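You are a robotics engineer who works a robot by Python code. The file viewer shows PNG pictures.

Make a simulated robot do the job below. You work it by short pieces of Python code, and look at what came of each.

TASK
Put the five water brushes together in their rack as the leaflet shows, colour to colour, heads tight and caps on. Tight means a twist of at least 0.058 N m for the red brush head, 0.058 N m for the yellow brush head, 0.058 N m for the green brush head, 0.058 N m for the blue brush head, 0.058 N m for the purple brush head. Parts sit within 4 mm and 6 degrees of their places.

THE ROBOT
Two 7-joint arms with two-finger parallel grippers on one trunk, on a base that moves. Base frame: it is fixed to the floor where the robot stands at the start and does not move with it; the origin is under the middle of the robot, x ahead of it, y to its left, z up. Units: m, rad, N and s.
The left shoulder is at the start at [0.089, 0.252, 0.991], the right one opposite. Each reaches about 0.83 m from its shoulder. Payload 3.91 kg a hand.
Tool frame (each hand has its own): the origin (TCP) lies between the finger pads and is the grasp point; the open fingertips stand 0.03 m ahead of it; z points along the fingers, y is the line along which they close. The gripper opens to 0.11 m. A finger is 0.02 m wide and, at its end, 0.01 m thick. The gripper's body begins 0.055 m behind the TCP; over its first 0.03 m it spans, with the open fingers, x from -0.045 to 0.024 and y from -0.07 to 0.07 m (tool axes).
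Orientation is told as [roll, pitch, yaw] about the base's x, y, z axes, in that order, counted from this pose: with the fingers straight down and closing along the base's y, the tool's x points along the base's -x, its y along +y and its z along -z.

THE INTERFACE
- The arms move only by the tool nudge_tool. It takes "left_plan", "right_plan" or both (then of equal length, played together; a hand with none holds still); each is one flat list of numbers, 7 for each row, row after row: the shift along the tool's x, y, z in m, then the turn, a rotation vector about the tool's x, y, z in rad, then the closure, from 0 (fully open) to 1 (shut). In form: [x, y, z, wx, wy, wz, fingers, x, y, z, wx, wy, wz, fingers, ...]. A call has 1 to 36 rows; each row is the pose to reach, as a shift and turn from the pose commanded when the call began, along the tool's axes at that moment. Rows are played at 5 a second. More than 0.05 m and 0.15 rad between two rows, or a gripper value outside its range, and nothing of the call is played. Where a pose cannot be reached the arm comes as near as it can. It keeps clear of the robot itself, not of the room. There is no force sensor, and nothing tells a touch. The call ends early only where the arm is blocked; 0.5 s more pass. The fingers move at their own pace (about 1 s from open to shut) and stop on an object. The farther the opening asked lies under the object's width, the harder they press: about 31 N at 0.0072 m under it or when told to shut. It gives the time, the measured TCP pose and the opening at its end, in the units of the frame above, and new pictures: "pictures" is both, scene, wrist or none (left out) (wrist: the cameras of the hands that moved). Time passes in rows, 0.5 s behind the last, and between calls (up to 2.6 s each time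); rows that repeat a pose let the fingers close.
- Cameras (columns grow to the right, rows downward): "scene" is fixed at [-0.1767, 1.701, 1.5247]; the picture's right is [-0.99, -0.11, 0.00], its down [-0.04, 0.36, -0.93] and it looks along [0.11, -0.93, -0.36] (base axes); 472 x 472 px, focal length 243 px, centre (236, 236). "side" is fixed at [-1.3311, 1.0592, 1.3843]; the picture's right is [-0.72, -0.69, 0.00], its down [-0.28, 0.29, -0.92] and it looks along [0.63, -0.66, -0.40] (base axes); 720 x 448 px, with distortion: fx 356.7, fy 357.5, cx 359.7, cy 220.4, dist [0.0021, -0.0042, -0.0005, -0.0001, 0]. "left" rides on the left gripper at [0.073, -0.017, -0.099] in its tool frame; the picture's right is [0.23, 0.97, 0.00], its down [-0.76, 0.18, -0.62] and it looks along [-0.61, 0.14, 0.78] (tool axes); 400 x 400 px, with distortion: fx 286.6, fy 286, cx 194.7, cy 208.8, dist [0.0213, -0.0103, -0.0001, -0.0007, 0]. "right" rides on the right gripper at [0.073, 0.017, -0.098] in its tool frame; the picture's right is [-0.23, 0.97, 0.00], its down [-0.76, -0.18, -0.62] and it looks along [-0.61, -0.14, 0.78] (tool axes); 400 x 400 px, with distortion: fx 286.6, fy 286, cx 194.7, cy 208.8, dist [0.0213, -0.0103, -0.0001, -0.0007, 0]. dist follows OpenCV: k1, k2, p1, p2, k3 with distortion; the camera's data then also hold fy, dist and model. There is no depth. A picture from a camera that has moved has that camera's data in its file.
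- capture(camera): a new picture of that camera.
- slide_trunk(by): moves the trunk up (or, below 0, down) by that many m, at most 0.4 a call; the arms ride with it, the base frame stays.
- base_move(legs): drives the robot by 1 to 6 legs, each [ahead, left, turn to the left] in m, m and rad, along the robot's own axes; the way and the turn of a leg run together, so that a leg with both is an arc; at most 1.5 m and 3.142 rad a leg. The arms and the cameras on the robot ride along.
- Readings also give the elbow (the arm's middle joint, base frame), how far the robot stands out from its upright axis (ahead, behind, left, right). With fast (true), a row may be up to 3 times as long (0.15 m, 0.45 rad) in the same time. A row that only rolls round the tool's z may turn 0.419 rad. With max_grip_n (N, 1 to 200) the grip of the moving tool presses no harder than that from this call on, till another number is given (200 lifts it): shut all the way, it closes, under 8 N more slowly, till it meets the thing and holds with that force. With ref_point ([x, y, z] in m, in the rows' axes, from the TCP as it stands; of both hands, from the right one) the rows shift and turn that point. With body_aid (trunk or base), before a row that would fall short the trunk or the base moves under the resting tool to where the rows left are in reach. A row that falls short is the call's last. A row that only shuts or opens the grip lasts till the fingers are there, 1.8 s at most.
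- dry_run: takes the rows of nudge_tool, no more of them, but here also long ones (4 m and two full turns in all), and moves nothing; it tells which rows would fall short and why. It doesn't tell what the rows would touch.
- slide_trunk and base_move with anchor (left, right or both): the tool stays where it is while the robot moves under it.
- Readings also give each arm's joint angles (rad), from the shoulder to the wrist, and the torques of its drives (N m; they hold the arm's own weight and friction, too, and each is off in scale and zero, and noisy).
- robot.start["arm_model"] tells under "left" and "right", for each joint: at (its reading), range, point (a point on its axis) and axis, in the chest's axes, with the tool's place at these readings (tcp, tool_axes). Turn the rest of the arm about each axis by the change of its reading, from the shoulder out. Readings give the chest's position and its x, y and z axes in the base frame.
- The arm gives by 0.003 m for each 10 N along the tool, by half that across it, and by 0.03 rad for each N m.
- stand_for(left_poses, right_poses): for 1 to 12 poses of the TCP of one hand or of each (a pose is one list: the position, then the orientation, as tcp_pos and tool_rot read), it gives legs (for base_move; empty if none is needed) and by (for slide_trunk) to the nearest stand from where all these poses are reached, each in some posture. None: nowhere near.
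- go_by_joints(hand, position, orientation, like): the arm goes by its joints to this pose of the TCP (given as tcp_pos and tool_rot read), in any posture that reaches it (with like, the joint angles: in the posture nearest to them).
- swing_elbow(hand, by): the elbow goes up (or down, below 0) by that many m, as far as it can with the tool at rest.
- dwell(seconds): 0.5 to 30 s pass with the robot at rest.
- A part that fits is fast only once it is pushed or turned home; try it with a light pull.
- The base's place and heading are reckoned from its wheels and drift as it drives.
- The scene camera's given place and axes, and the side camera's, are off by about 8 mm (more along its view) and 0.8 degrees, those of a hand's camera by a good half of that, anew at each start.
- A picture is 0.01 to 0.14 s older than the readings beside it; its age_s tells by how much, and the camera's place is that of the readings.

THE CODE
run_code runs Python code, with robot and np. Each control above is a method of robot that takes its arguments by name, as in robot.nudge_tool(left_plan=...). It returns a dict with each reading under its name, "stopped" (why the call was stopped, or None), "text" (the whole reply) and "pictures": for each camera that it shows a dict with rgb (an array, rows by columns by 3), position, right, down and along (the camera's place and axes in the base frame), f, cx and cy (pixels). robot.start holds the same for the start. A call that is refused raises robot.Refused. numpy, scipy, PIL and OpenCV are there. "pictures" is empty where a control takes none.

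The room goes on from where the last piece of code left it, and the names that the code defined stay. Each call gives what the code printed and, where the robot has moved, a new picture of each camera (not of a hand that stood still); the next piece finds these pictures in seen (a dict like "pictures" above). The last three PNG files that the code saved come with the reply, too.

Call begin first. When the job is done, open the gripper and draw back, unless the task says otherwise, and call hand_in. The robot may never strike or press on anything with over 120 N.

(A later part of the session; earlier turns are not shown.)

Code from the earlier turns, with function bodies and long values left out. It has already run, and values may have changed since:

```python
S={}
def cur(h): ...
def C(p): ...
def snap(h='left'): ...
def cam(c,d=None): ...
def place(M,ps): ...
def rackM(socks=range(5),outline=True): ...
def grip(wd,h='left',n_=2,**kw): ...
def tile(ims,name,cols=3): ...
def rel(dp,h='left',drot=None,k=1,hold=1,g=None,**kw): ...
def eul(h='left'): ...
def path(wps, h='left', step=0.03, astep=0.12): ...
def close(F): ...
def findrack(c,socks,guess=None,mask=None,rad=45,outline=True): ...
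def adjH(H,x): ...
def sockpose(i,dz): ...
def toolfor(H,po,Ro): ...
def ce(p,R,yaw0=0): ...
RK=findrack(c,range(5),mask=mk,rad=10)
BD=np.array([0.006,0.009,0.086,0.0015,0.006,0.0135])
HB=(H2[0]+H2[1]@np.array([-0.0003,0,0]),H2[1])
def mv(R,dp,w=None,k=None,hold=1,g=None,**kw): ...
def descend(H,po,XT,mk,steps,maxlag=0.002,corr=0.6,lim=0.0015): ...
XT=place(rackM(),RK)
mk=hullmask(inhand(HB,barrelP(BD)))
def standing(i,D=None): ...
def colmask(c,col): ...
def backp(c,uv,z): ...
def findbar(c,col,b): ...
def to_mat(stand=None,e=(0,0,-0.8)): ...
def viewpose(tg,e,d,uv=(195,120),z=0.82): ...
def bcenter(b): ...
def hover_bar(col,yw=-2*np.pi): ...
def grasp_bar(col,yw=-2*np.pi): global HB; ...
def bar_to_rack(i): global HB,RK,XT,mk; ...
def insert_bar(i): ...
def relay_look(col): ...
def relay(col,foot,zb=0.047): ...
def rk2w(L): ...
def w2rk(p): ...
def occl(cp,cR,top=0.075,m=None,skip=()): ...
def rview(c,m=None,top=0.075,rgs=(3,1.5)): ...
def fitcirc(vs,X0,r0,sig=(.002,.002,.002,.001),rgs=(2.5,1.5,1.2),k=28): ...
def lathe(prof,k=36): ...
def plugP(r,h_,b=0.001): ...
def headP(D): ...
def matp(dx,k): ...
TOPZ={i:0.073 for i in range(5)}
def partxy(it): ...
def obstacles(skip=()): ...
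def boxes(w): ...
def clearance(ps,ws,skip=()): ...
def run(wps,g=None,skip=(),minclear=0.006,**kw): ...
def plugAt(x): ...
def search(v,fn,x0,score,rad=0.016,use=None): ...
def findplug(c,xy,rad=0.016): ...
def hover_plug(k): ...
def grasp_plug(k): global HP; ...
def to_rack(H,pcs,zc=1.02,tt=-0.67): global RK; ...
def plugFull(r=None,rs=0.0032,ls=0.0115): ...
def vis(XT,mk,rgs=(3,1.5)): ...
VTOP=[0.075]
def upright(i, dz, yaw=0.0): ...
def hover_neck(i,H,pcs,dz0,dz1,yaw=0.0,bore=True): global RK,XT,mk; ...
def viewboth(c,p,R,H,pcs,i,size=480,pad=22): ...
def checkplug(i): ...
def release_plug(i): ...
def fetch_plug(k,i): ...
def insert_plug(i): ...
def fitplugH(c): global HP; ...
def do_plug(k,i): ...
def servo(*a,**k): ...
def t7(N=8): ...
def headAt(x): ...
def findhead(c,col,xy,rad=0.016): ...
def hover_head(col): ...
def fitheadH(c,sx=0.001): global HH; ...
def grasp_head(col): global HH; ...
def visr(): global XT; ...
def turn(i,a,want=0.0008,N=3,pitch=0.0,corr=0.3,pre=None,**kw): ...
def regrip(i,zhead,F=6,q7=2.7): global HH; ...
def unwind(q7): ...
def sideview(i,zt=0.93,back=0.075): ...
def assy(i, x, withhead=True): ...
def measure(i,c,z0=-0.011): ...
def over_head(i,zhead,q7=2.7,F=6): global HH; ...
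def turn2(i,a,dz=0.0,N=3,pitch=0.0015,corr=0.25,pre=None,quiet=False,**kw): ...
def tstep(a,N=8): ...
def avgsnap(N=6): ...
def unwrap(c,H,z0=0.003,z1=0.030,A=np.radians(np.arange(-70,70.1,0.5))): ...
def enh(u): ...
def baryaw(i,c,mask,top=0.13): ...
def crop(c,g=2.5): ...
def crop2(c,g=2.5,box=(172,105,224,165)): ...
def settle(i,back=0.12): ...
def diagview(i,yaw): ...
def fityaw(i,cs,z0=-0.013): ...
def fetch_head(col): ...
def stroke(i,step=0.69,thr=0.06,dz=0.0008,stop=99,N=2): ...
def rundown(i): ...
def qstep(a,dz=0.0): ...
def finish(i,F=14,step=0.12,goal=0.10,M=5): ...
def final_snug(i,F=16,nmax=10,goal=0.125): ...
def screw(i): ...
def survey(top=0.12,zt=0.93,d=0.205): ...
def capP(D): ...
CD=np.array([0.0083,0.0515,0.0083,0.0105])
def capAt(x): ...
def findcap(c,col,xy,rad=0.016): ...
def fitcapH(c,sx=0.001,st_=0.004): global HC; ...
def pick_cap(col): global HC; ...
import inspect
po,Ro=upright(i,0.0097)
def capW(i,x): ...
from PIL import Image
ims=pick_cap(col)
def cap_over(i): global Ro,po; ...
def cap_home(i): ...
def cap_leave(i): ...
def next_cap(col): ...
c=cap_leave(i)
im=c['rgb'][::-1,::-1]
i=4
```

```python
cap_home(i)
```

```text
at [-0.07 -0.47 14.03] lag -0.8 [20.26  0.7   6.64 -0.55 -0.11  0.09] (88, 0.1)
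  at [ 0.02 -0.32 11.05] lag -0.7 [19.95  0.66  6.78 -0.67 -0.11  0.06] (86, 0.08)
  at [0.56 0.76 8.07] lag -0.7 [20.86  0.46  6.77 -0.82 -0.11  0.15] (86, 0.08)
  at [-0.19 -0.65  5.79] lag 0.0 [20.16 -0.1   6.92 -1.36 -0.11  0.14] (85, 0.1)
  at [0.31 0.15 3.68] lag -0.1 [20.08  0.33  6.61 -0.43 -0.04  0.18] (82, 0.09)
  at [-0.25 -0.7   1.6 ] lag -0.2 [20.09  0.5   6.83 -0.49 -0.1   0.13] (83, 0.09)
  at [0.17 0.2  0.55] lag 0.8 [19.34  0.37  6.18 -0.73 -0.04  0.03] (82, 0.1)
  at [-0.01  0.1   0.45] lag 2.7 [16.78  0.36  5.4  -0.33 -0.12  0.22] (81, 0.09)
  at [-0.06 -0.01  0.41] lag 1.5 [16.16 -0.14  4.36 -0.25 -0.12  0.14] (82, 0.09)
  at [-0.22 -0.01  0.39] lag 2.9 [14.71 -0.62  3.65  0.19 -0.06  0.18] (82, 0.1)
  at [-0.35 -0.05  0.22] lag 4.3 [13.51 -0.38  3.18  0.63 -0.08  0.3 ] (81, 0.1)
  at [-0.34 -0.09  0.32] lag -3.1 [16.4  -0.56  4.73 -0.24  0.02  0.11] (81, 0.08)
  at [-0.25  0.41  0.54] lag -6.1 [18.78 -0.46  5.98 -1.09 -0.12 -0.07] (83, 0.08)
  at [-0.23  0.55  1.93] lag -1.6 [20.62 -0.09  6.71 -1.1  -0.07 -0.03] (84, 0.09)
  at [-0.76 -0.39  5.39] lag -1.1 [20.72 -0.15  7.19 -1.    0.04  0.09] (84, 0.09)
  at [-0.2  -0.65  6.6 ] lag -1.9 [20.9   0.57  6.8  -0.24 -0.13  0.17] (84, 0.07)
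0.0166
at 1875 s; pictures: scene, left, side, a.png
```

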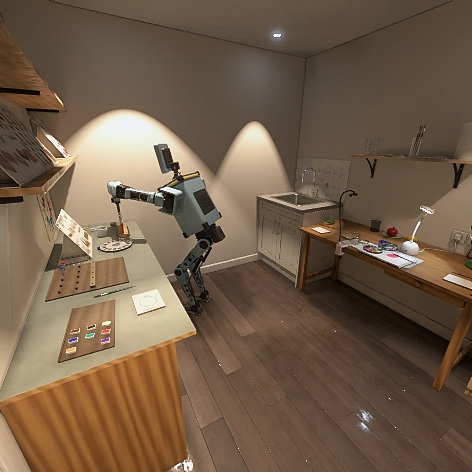

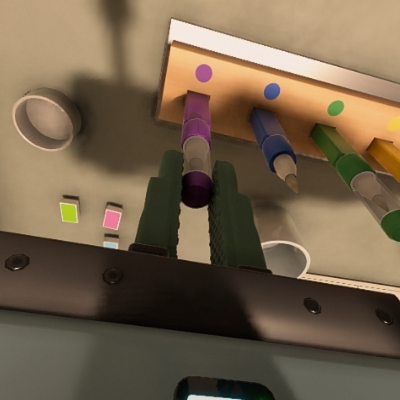

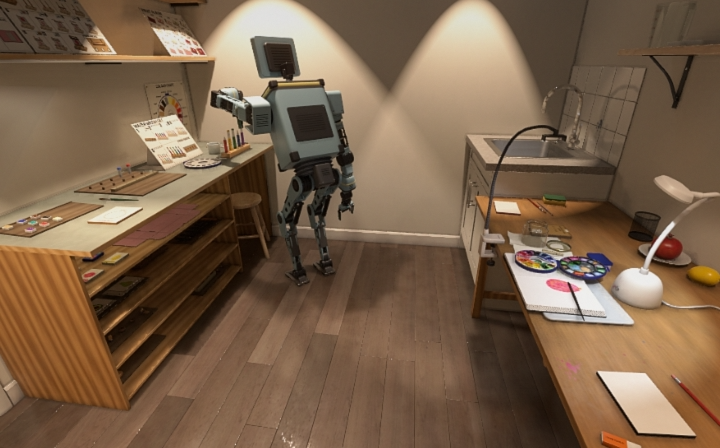

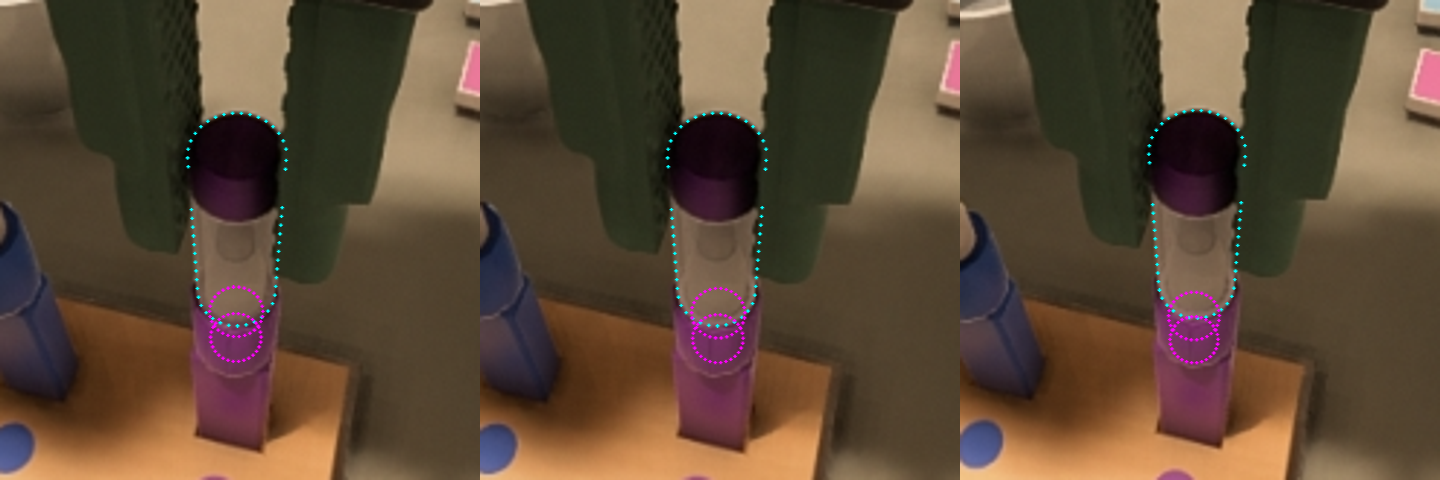

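```python
c=cap_leave(i);im=Image.fromarray(np.ascontiguousarray(c['rgb'][::-1,::-1]))
ims=next_cap('blue');tile([im]+ims,'a.png',4)
```

```text
at [-0.11 -0.67  4.92] lag 1.3 [20.05  0.55  6.79 -0.51 -0.07  0.13] (83, 0.07)
  at [0.18 0.24 2.5 ] lag 0.9 [20.63  0.59  6.77 -0.68 -0.18  0.06] (82, 0.09)
  at [0.11 0.19 0.48] lag 0.9 [20.21  0.58  6.47 -0.47 -0.12  0.07] (82, 0.08)
  at [0.07 0.25 0.19] lag 2.1 [19.23  0.51  6.33 -0.36 -0.12  0.09] (82, 0.09)
base [ 0.3142 -0.0566 -0.78  ] 
cap [1101.44  -35.84  810.      8.24] 0.7 90 0.24
cap [1102.27  -36.52  810.      8.37] 0.69 126 0.17
cap [1102.12  -36.46  810.      8.32] None 144 0.23
before [ 0.4223 -0.532  55.3567]
w 0.0163 z 55.310770697892366
cap in hand [-0.23  0.29  0.    0.04] 87 0.18
w 0.0163 [-0.1055  0.289  55.3338]
at 1901 s; pictures: scene, right, left, side, a.png
```

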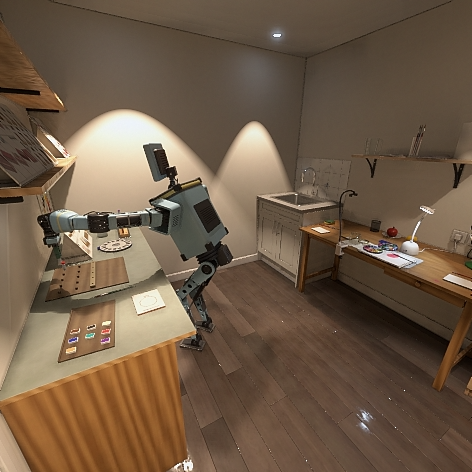

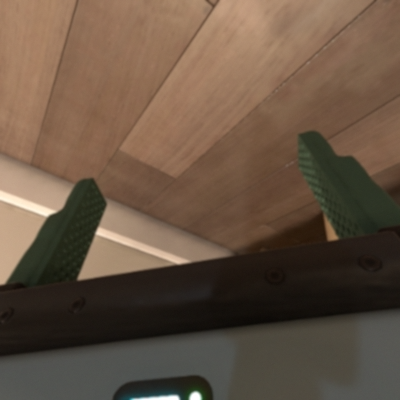

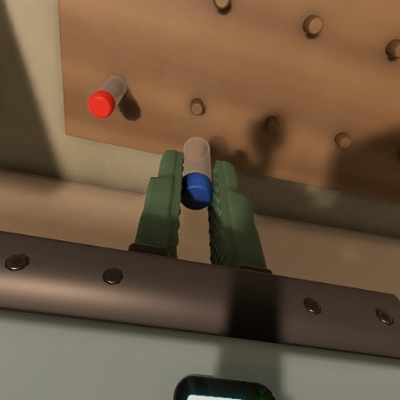

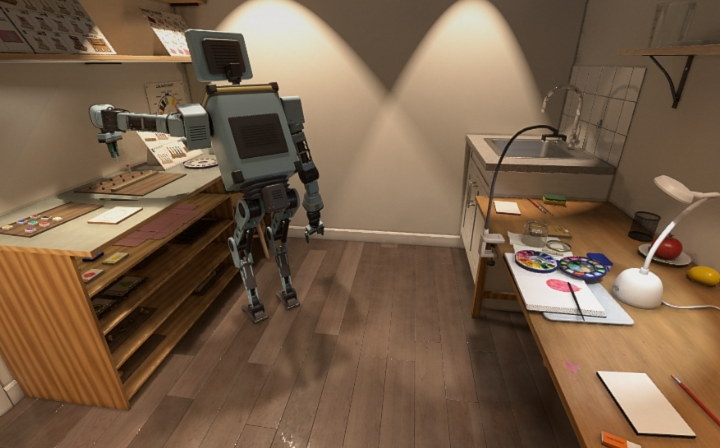

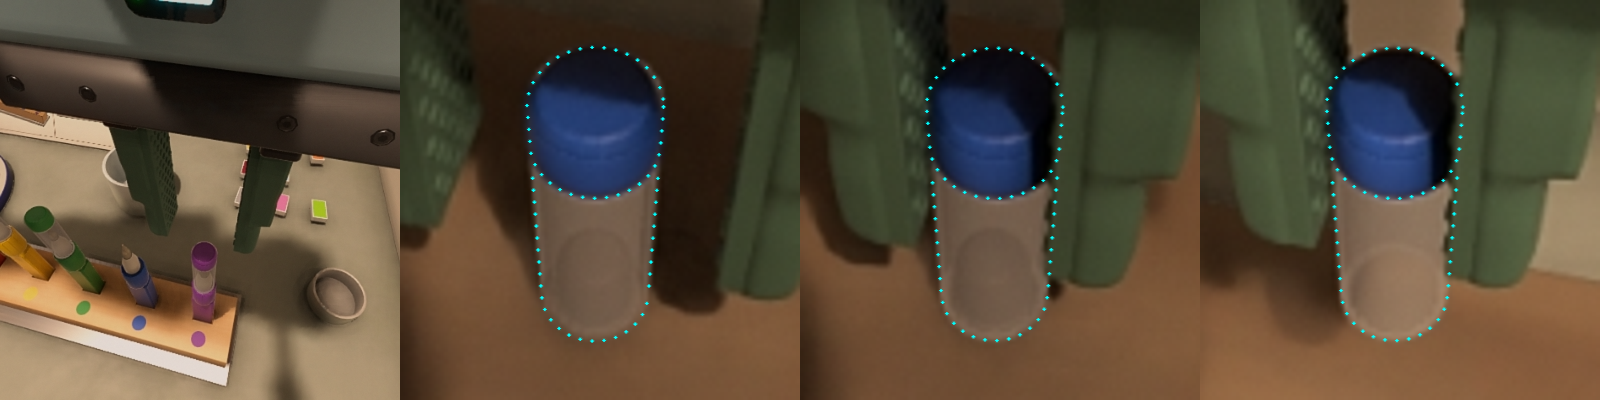

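```python
i=3;cap_over(i)
```

```text
base [ 0.1917 -0.4555 -0.776 ] 
dots ['red', 'yellow', 'green', 'blue', 'purple'] [ 0.743  -0.6656  0.8398 -0.0104]
rack [ 0.7432 -0.6654  0.8395 -0.0108] 133 0.08
dots ['red', 'green', 'blue', 'purple'] [ 0.7425 -0.6656  0.8395 -0.0099]
rack [ 0.7426 -0.6656  0.8395 -0.01  ] 123 0.07
  servo [-0.22  0.6   0.39] [-1.  -2.1 -1.6] (119, 0.09)
cap in hand [-0.06 -0.07  0.   -3.37] 87 0.12
  servo [-0.77 -0.35 -0.05] [ 0.7  5.8 -1. ] (120, 0.08)
  at [-0.26 -0.18 35.3 ] lag -0.5 [19.13 -1.03  7.46 -0.45 -0.13  0.09] (119, 0.11)
  at [ 0.69  0.29 28.5 ] lag -0.3 [18.57 -0.18  7.56 -0.58 -0.09  0.19] (117, 0.08)
  at [ 0.41  0.46 22.19] lag 0.4 [18.31  0.1   7.58 -0.69 -0.17  0.17] (117, 0.1)
  servo 3 [-0.22 -0.34 -0.31] [ 4.  -0.9 -1.3] (117, 0.1)
at 1921 s; pictures: scene, right, left, side, a.png
```

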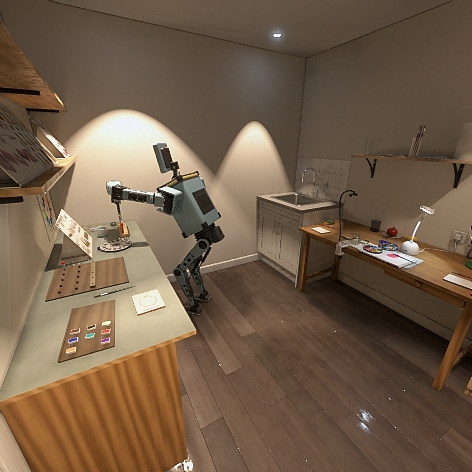

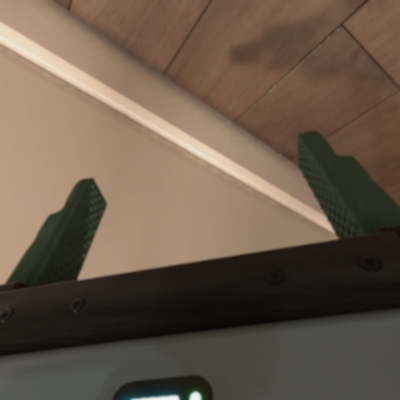

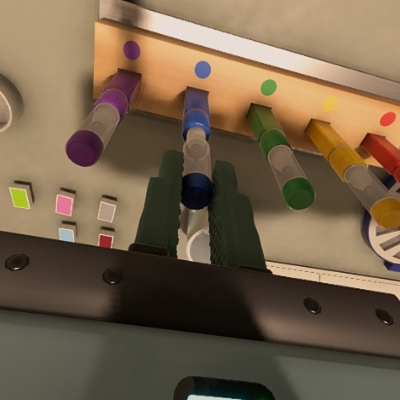

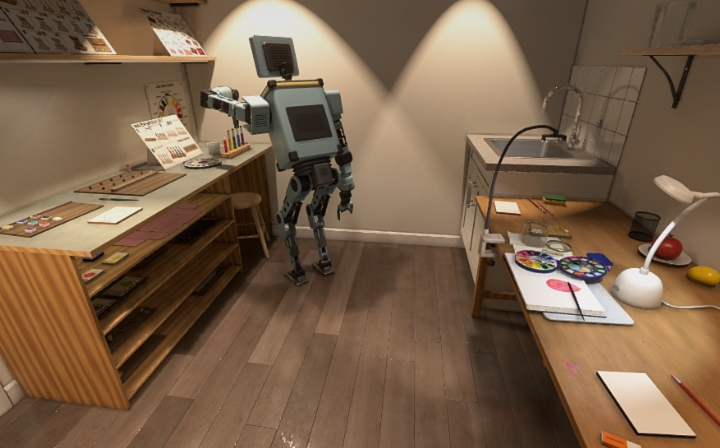

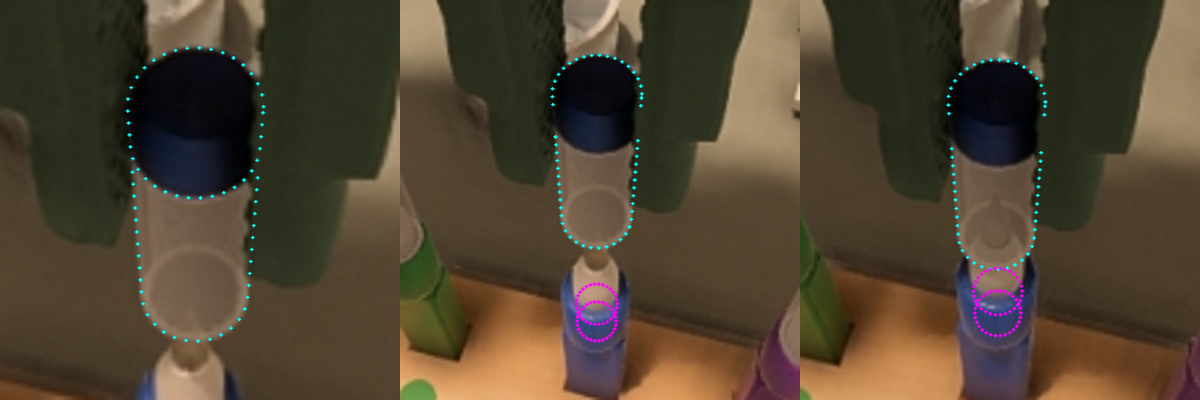

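```python
cap_home(i)
```

```text
at [-0.23 -0.51 15.59] lag 0.5 [18.53 -0.95  7.46 -0.42 -0.1   0.13] (114, 0.11)
  at [ 0.64 -1.04 12.55] lag 0.4 [18.15 -0.73  7.54 -0.35 -0.04  0.09] (110, 0.11)
  at [-0.23 -0.65  9.16] lag 0.0 [18.57  0.08  7.78 -0.53 -0.12  0.16] (109, 0.1)
  at [0.27 0.57 6.  ] lag -0.1 [19.2   0.24  7.63 -0.62 -0.11  0.1 ] (109, 0.09)
  at [-0.3  -0.55  4.28] lag 0.2 [18.68 -0.53  7.48 -0.68 -0.17  0.22] (108, 0.1)
  at [0.36 0.34 2.44] lag 0.3 [18.62 -0.04  7.75 -0.1  -0.05  0.12] (108, 0.12)
  at [-0.44 -0.59  1.02] lag 0.9 [18.56 -0.51  7.42 -0.86 -0.02  0.04] (107, 0.1)
  at [-0.02 -0.08  0.87] lag 2.8 [17.01 -0.17  6.32 -0.34 -0.12  0.04] (107, 0.13)
  at [-0.16 -0.43  0.92] lag 1.5 [16.03  0.02  6.07 -0.32 -0.16  0.08] (106, 0.11)
  at [-0.35 -0.03  0.78] lag 2.9 [13.99 -0.42  4.66 -0.13 -0.15 -0.04] (105, 0.08)
  at [ 0.22 -0.15  0.75] lag 4.4 [12.63 -0.27  3.77  0.16 -0.19  0.15] (106, 0.11)
  at [ 0.28 -0.3   0.69] lag -3.3 [16.44 -0.47  6.12 -0.27 -0.05  0.  ] (106, 0.12)
  at [ 0.99 -0.42  0.85] lag -6.5 [18.35 -0.64  7.26 -0.68 -0.08  0.06] (106, 0.12)
  at [0.03 0.07 3.98] lag 0.1 [18.6  -0.4   7.71 -1.12  0.   -0.05] (107, 0.1)
  at [0.41 0.08 7.1 ] lag 0.3 [18.99 -0.9   7.79 -1.27  0.02  0.  ] (109, 0.1)
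  at [0.37 0.2  9.03] lag 0.2 [19.19 -1.14  8.01 -0.61 -0.05 -0.01] (109, 0.1)
0.0163
at 1933 s; pictures: scene, left, side, a.png
```

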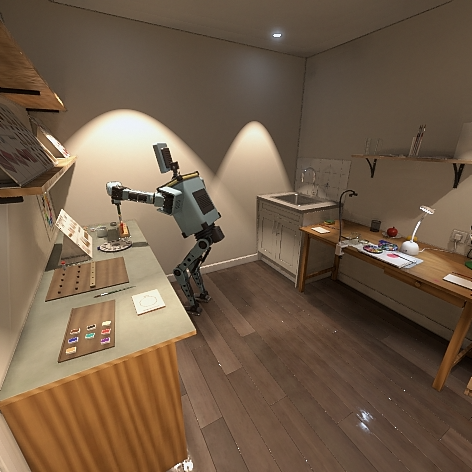

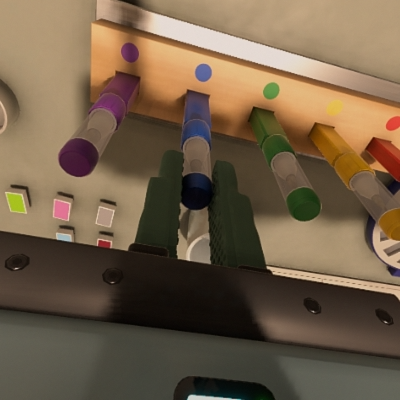

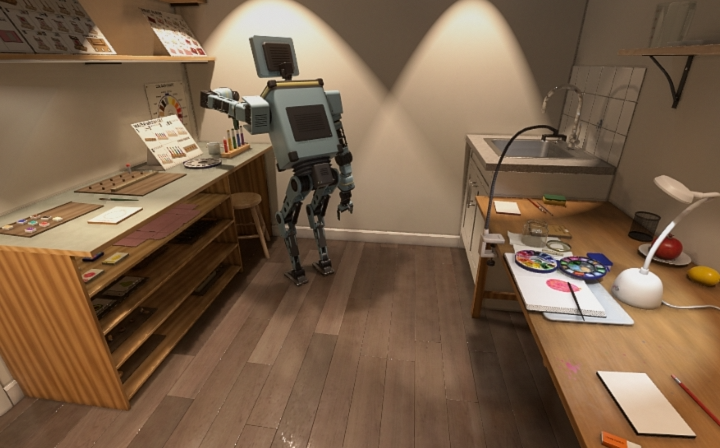

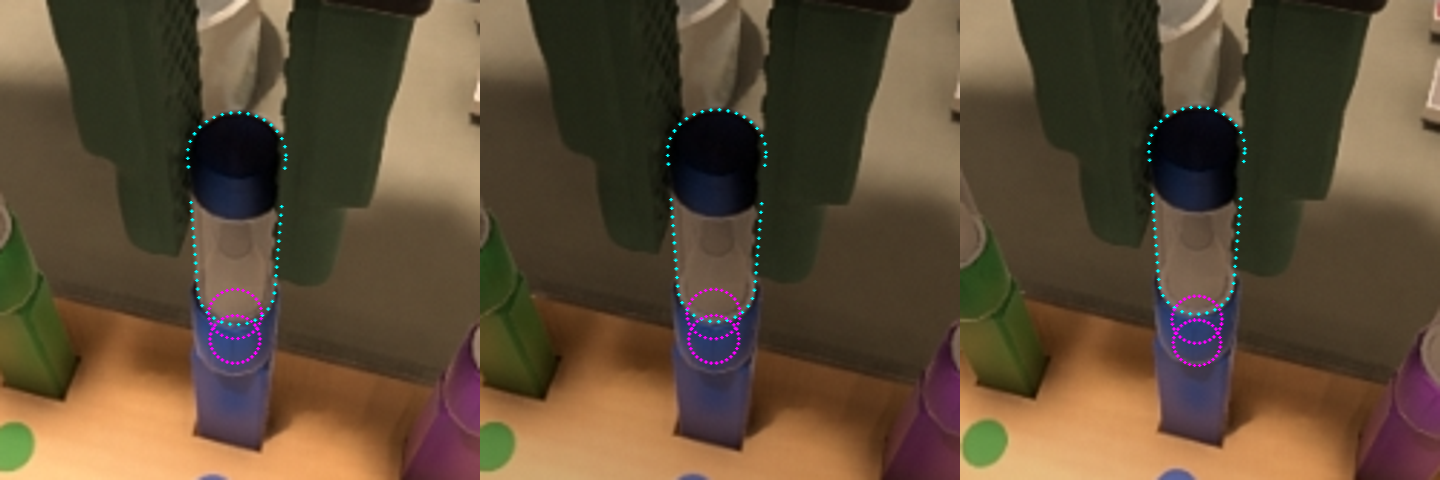

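```python
c=cap_leave(i);im=Image.fromarray(np.ascontiguousarray(c['rgb'][::-1,::-1]))
ims=next_cap('red');tile([im]+ims,'a.png',4)
```

```text
at [-0.09 -0.67  6.11] lag 0.1 [18.6  -1.16  7.68 -0.67 -0.02  0.21] (108, 0.1)
  at [-0.49  0.66  4.17] lag 0.1 [18.34 -0.21  7.85 -0.88  0.06  0.08] (107, 0.1)
  at [-0.46  0.56  1.96] lag -0.1 [18.54 -0.05  7.64 -0.26 -0.07  0.12] (106, 0.13)
  at [-0.48  0.63  0.95] lag 0.4 [18.43  0.    7.59 -0.85  0.03  0.07] (108, 0.11)
  at [0.29 0.3  0.73] lag 1.7 [16.65 -1.05  6.77 -0.24 -0.21  0.14] (107, 0.11)
base [ 0.3126 -0.1243 -0.774 ] 
Traceback (most recent call last):
  File "code121", line 2, in <module>
    ims=next_cap('red');tile([im]+ims,'a.png',4)
  File "code115", line 9, in next_cap
    return pick_cap(col)
  File "code101", line 21, in pick_cap
    run([((p0[0],p0[1],max(p0[2],0.95)),None),((xy[0]-0.02,xy[1],0.945),(0,0,eul()[2])),(None,e)],g=1-0.06/0.11)
    ~~~^^^^^^^^^^^^^^^^^^^^^^^^^^^^^^^^^^^^^^^^^^^^^^^^^^^^^^^^^^^^^^^^^^^^^^^^^^^^^^^^^^^^^^^^^^^^^^^^^^^^^^^^^
  File "code57", line 46, in run
    if cl[0]<minclear: raise RuntimeError('too close %s'%(cl,))
                       ^^^^^^^^^^^^^^^^^^^^^^^^^^^^^^^^^^^^^^^^
RuntimeError: too close (-0.0028, 'leaflet', array([ 1.048, -0.134,  0.956]))
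at 1945 s; pictures: scene, right, left, side
```

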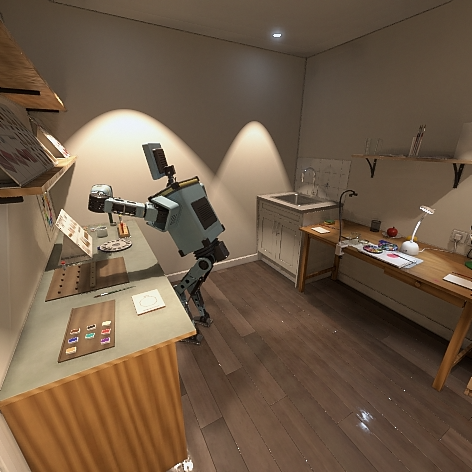

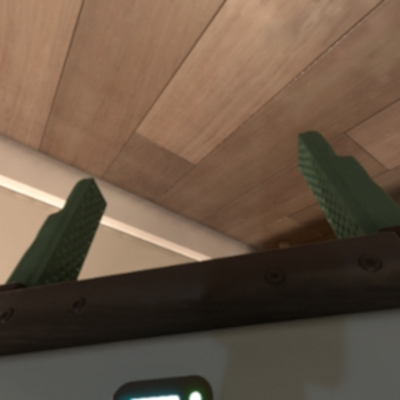

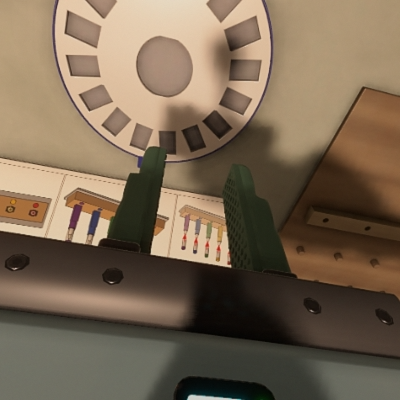

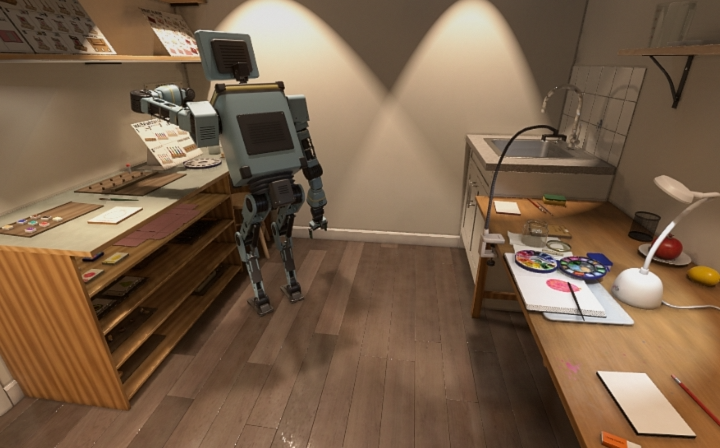

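```python
print(C(cur('left')[0]),eul())
run([((0.88,-0.08,1.03),(0,0,0))])
ims=pick_cap('red');tile([im]+ims,'a.png',4)
```

```text
[ 0.8118 -0.3319  1.0325] [-0.001 -0.002  0.001]
cap [1104.15 -103.32  810.      8.32] 0.7 89 0.24
cap [1104.57 -102.91  810.      8.34] 0.7 126 0.2
cap [1104.23 -103.25  810.      8.33] None 143 0.22
before [-0.9272 -0.2489 55.7276]
w 0.0163 z 55.46904171413147
cap in hand [0.48 0.07 0.   1.26] 88 0.18
w 0.0163 [ 0.1517  0.0683 55.598 ]
at 1960 s; pictures: scene, left, side, a.png
```

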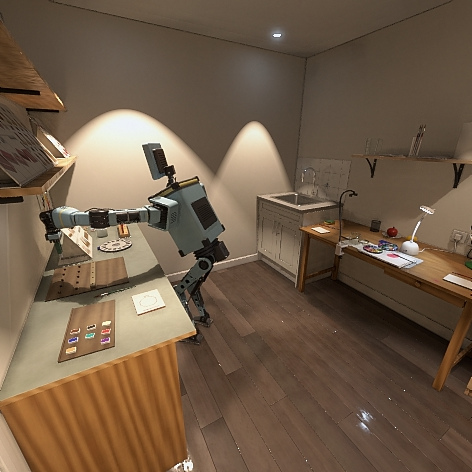

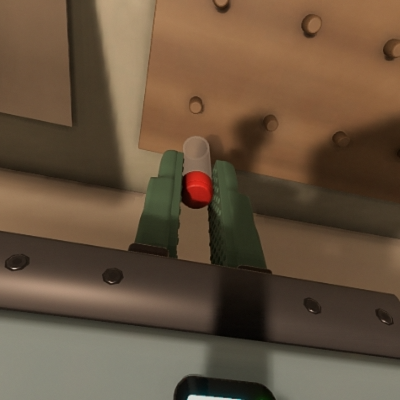

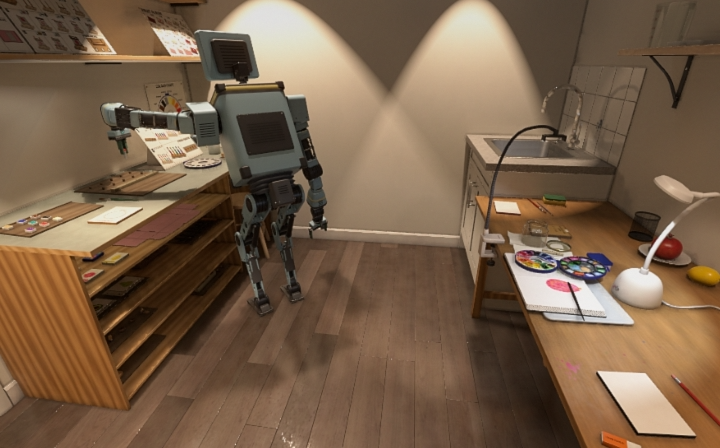

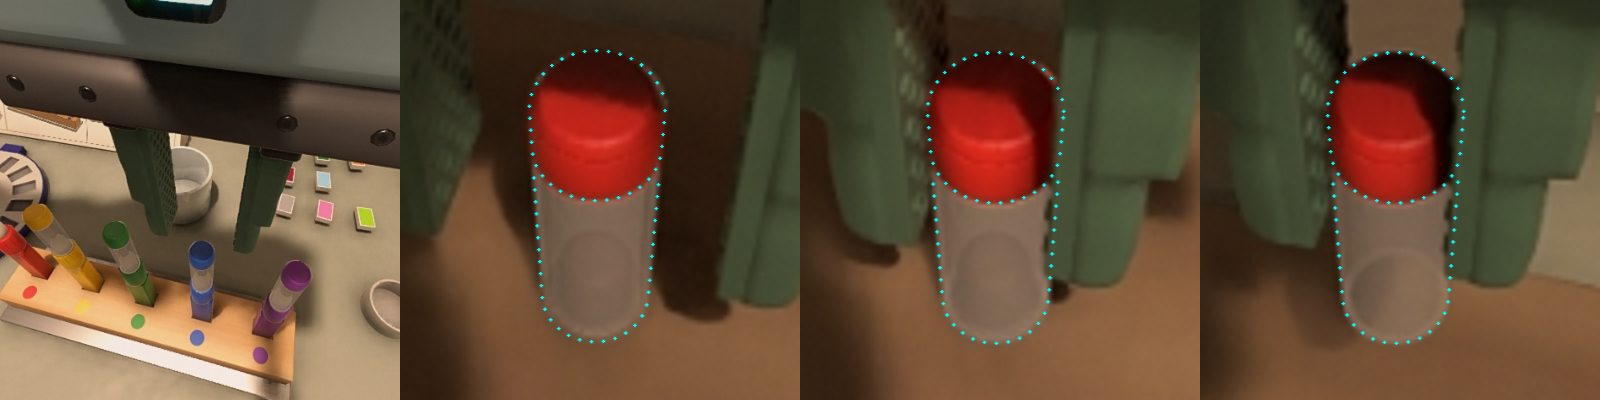

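```python
run([((0.98,-0.02,1.04),(0,0,0))]);c=snap();Image.fromarray(np.ascontiguousarray(c['rgb'][::-1,::-1])).resize((800,800),Image.LANCZOS).save('b.png')
run([((0.88,-0.08,1.05),(0,0,0))])
i=0;cap_over(i)
```

```text
base [ 0.1832 -0.4511 -0.777 ] 
dots ['red', 'yellow', 'green', 'blue', 'purple'] [ 0.7383 -0.6631  0.8395 -0.0098]
rack [ 0.7384 -0.663   0.8395 -0.0097] 133 0.07
dots ['red', 'green', 'blue'] [ 0.7392 -0.6636  0.8395 -0.0061]
rack [ 0.7391 -0.6641  0.8394 -0.0075] 88 0.07
  servo 4 [ 0.59 -0.04 -0.73] [-0.3 -2.   1. ] (75, 0.1)
cap in hand [ 0.   -0.03  0.   -3.42] 88 0.13
  servo [-0.05  0.48  0.37] [ 0.2 -5.1  0.8] (74, 0.11)
  at [-0.94 -0.06 35.97] lag 0.5 [12.76 -2.48  7.5  -0.27 -0.17  0.19] (75, 0.1)
  at [-0.68  0.36 27.83] lag -0.6 [13.44 -2.05  8.02 -0.17 -0.05  0.09] (75, 0.12)
  at [ 0.59  0.43 21.34] lag -0.1 [12.8  -1.76  7.71  0.09 -0.13  0.06] (75, 0.09)
  servo 3 [-0.1  -0.3   0.08] [-0.2  1.1 -1.8] (75, 0.11)
at 1981 s; pictures: scene, right, left, side, b.png, a.png
```

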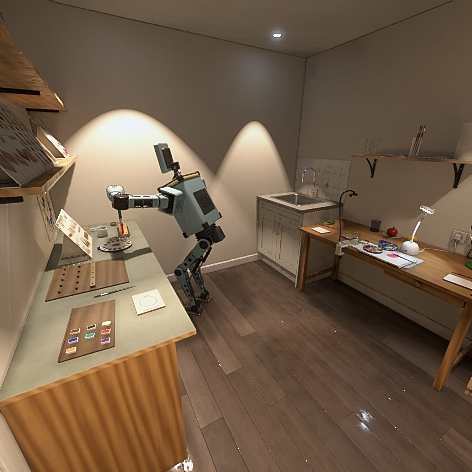

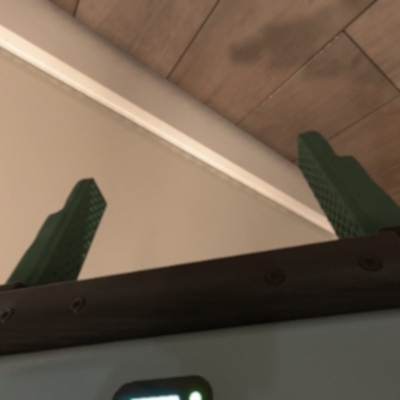

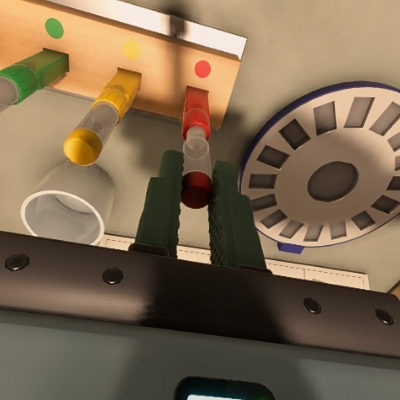

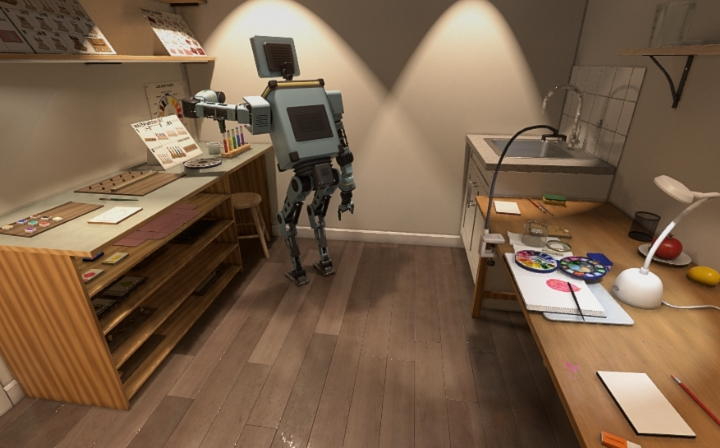

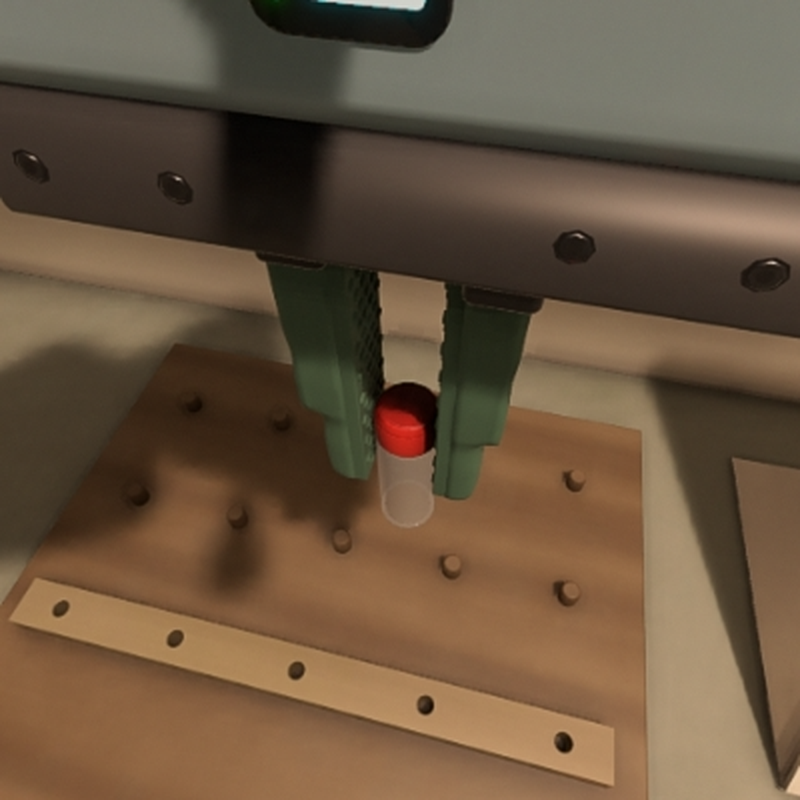

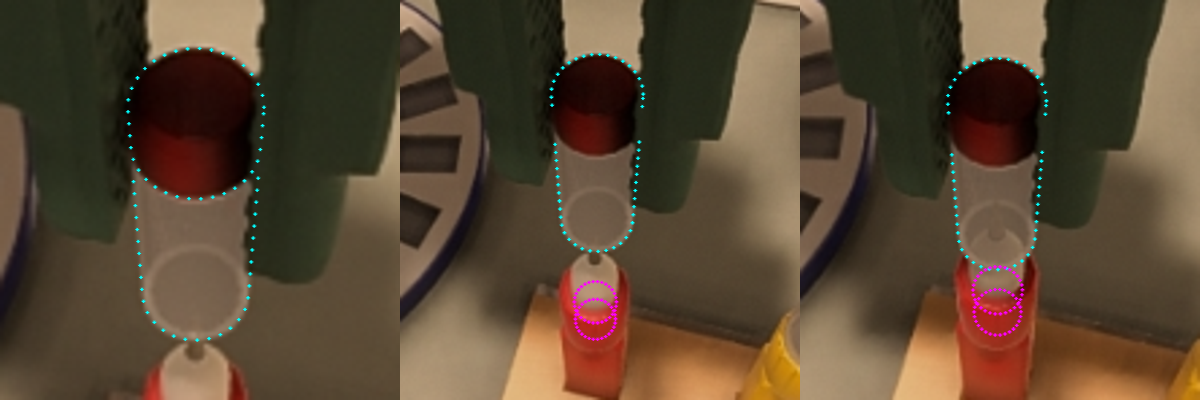

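```python
cap_home(i)
```

```text
at [-0.1  -0.84 15.03] lag 0.3 [13.16 -2.06  7.9   0.37 -0.14  0.17] (75, 0.1)
  at [ 0.31 -0.04 11.8 ] lag 0.1 [12.98 -1.55  7.7  -0.14 -0.1   0.14] (75, 0.11)
  at [ 0.4  -0.02  9.92] lag 1.2 [12.68 -1.74  7.33  0.12 -0.09  0.16] (75, 0.09)
  at [ 0.54 -0.21  6.33] lag 0.6 [12.71 -1.66  7.65  0.48 -0.1   0.12] (75, 0.13)
  at [ 0.25 -0.15  4.35] lag 0.6 [12.38 -1.35  7.22  0.19 -0.07  0.14] (75, 0.12)
  at [-0.53  0.33  2.78] lag 1.1 [12.34 -1.58  7.93  0.06 -0.13  0.13] (76, 0.11)
  at [-0.28 -0.04  1.1 ] lag 1.4 [12.2  -1.49  7.46  0.56 -0.13  0.13] (76, 0.14)
  at [-0.16  0.03  0.94] lag 3.2 [10.41 -2.43  5.65 -0.16 -0.13 -0.03] (76, 0.13)
  at [-0.45 -0.17  0.98] lag 1.5 [ 9.51 -2.05  4.64  0.24 -0.2   0.15] (76, 0.09)
  at [-0.46 -0.    1.3 ] lag 3.3 [ 8.31 -1.65  3.82  0.54 -0.2   0.05] (76, 0.13)
  at [-0.37  0.16  0.98] lag -3.3 [11.4  -2.29  6.12 -0.05 -0.12 -0.03] (76, 0.09)
  at [-0.33  0.33  1.06] lag -6.3 [12.69 -2.36  7.62  0.27 -0.1  -0.02] (76, 0.1)
  at [ 0.23 -0.26  3.9 ] lag -0.2 [13.5  -2.46  7.97 -0.57 -0.3   0.02] (75, 0.12)
  at [ 0.56 -0.64  6.45] lag -0.6 [13.53 -1.79  7.88  0.29 -0.36  0.16] (75, 0.1)
  at [ 0.46 -0.45  8.09] lag -1.0 [13.51 -2.4   7.8  -0.23 -0.21 -0.03] (75, 0.09)
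0.0163
at 1993 s; pictures: scene, left, side, a.png
```

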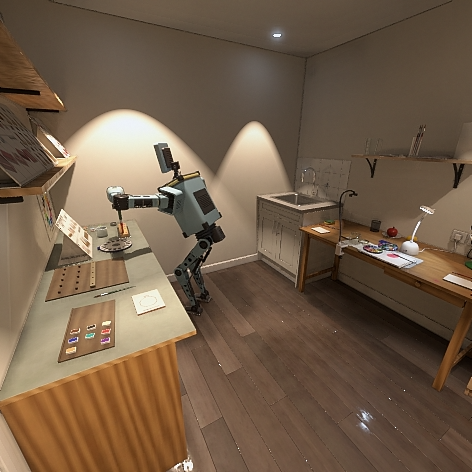

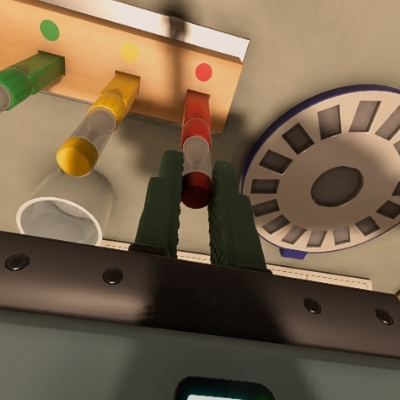

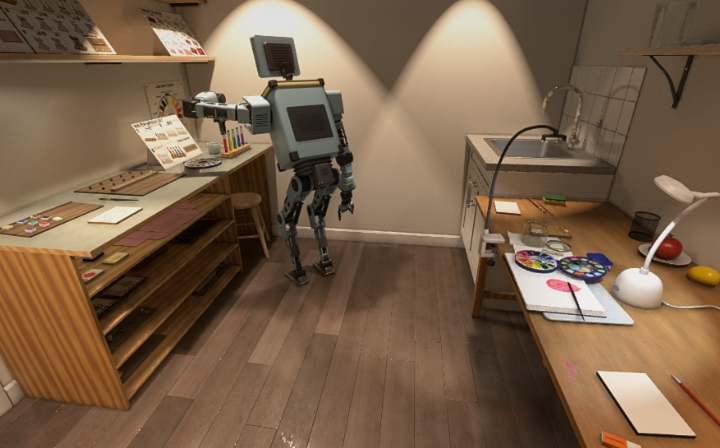

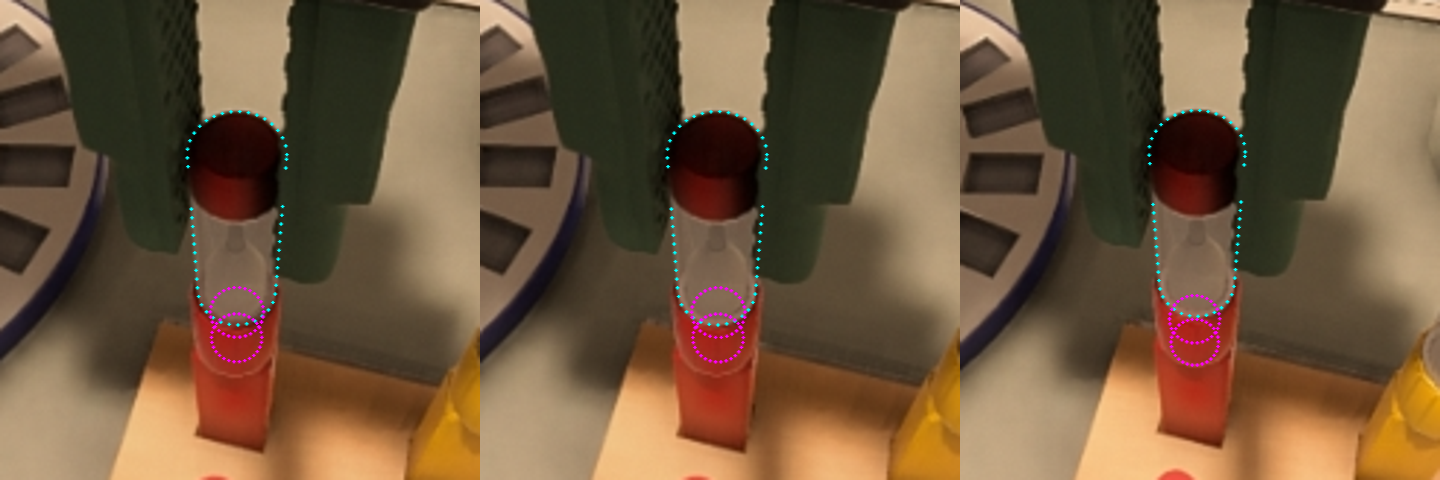

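```python
def cap_leave(i):
    c,p,R,lag=descend(HC,po,XT,mk,[0.003,0.002,0.002,0.0015,0.0015],maxlag=0.0014,corr=0.5)
    h=(p+R@HC[0]-po)[2];assert h<0.002 and lag>0.001,(h,lag)
    rel([0,0,lag-0.0005]);grip(0.034);TOPZ[i]=0.137
    rel([0,0,0.055],k=5);return snap()
c=cap_leave(i)
run([((0.66,-0.62,1.04),(0,0,0)),((0.645,-0.63,1.01),(0,-0.75,0)),((0.65,-0.63,0.955),(0,-0.75,0))],g=0)
cA=snap()
run([((0.645,-0.735,0.955),(0,-0.75,0))],g=0)
cB=snap()
tile([Image.fromarray(np.ascontiguousarray(k['rgb'][:300][::-1,::-1])).resize((960,720),Image.LANCZOS) for k in(cA,cB)],'a.png',2)
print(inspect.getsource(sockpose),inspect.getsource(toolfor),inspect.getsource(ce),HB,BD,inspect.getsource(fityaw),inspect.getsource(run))
```

```text
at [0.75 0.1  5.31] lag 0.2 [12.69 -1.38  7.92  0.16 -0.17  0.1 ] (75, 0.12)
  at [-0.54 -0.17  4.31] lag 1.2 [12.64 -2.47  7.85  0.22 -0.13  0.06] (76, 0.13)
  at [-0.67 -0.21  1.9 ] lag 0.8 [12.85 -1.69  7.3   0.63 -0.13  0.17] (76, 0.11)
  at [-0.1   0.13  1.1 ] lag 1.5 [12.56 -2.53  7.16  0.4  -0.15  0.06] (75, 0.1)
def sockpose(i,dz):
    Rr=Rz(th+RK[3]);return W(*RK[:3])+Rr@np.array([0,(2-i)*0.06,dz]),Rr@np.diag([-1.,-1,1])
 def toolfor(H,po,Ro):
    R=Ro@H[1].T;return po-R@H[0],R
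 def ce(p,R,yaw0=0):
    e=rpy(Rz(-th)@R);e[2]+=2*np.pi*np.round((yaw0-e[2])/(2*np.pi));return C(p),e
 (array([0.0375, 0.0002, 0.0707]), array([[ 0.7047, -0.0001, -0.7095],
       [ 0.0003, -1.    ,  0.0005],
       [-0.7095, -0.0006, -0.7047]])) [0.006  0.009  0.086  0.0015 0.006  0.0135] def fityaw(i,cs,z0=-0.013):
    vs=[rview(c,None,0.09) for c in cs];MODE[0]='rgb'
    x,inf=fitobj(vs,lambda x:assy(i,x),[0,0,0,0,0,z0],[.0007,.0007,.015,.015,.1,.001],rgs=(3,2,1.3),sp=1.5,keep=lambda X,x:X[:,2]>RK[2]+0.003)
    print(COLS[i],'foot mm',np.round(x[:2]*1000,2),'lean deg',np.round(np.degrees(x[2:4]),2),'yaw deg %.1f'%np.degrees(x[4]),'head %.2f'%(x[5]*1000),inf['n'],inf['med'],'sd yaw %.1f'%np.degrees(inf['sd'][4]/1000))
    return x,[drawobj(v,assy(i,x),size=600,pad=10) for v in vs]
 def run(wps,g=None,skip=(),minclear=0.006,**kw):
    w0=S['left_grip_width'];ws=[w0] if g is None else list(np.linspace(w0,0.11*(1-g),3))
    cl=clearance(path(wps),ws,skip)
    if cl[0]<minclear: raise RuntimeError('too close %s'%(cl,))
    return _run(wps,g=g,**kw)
at 2004 s; pictures: scene, left, side, a.png
```

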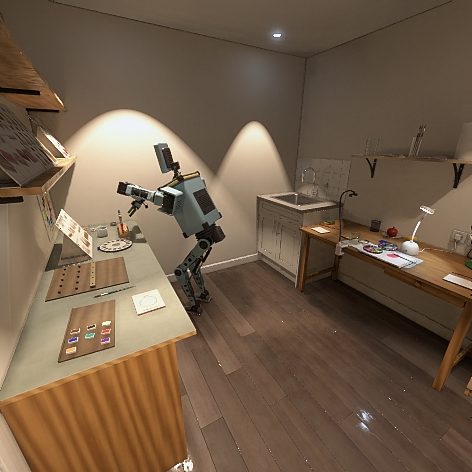

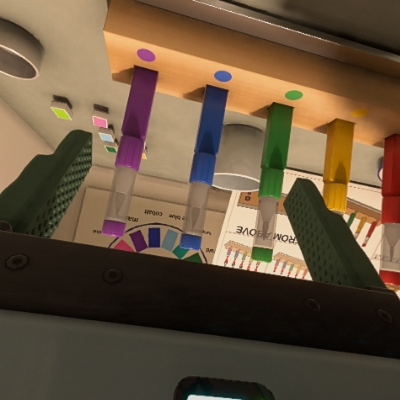

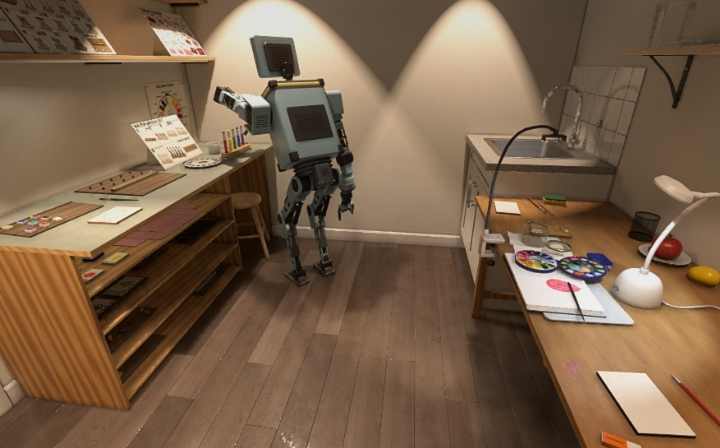

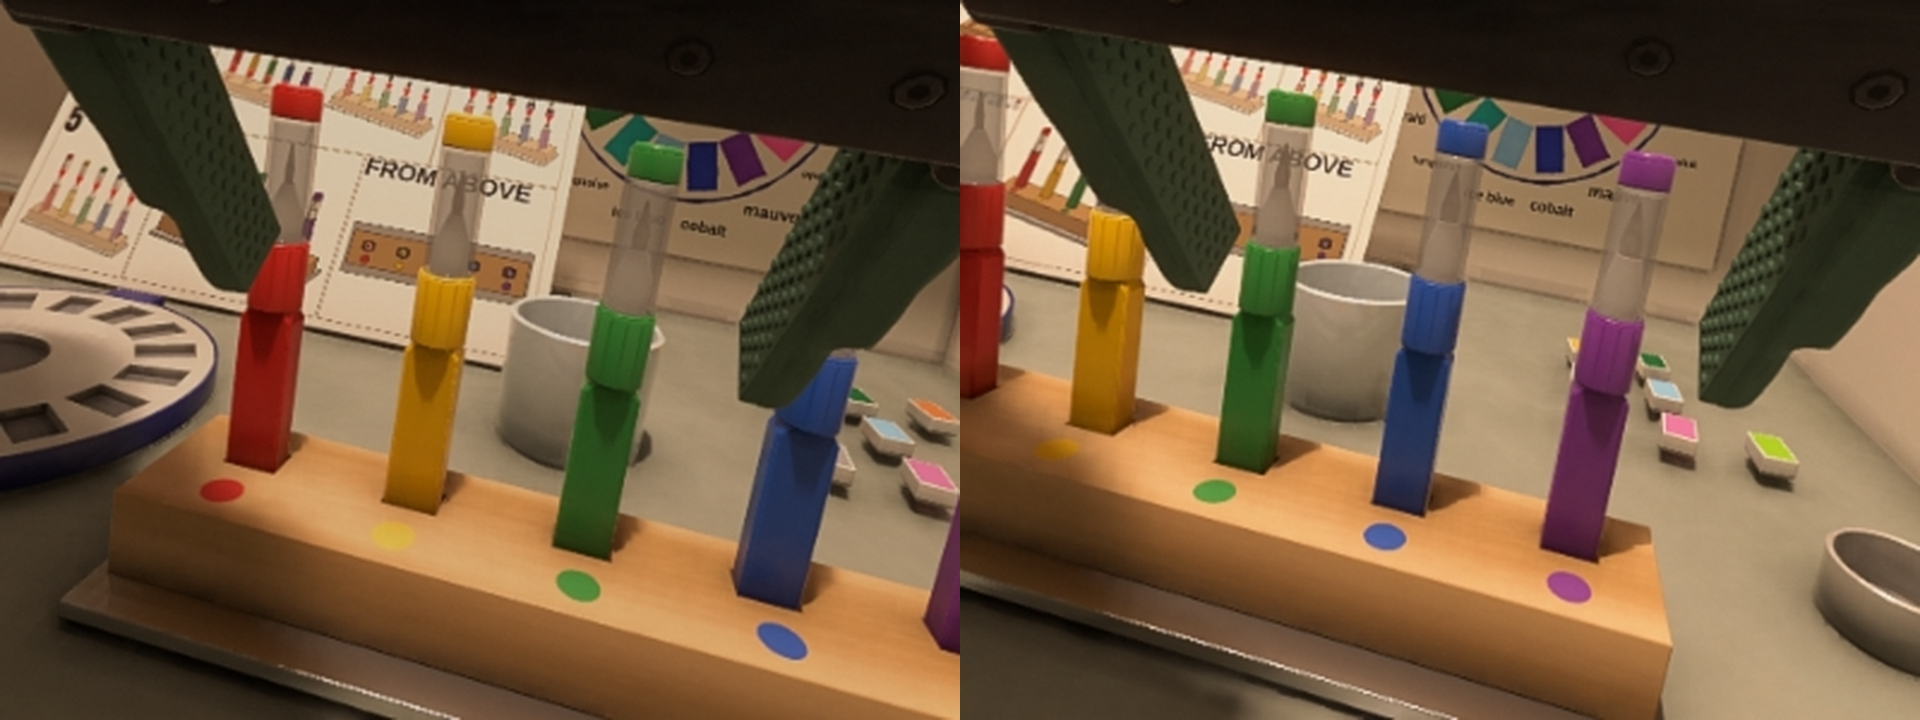

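```python
s2=np.sqrt(.5)
HQ=(np.array([0.06*s2,0,0.018+0.06*s2]),np.array([[s2,0,-s2],[0,-1,0],[-s2,0,-s2]]))
def front(i,back):
    pC,e=ce(*toolfor(HQ,*sockpose(i,-0.028)));return pC-np.array([back,0,0]),e
def line_up(i):
    global RK,XT
    p0=C(cur('left')[0]);pC,e=front(i,0.055)
    run([((min(p0[0],pC[0]),p0[1],p0[2]),None),((pC[0],pC[1],pC[2]+0.004),e)],g=1-0.036/0.11)
    c=snap();RK=findrack(c,[],mask=occl(*cam(c),VTOP[0]),rad=6);XT=place(rackM([]),RK)
    pC,e=front(i,0.0)
    print(clearance(path([(pC,e)]),[0.036],[('bar',i)]),clearance(path([(pC,e)]),[0.036],[]))
    run([(pC,e,0.012)],skip=[('bar',i)])
    c,p,R=servo(HQ,*sockpose(i,-0.028),XT,None,tol=0.00025,gain=0.6,it=6,quiet=True)
    return c
def crop(c,box=(110,60,290,260),s=3):
    a=c['rgb'][box[1]:box[3],box[0]:box[2]][::-1,::-1];return Image.fromarray(np.ascontiguousarray(a)).resize((a.shape[1]*s,a.shape[0]*s),Image.LANCZOS)
i=4;c0=line_up(i);tile([crop(c0,s=4)],'a.png');print(C(cur('left')[0]),eul())
```

```text
dots ['green', 'blue', 'purple'] [ 0.7361 -0.6634  0.8394 -0.004 ]
rack [ 0.7374 -0.6629  0.839  -0.0062] 74 0.12
(0.01, ('bar', 3), array([ 0.724, -0.783,  0.884])) (0.0079, ('bar', 4), array([ 0.715, -0.783,  0.885]))
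  servo 5 [-0.06  0.14  0.72] [ 0.5 -2.1  1.6] (51, 0.16)
[ 0.7255 -0.7829  0.8844] [-0.003 -0.784 -0.003]
at 2012 s; pictures: scene, left, side, a.png
```

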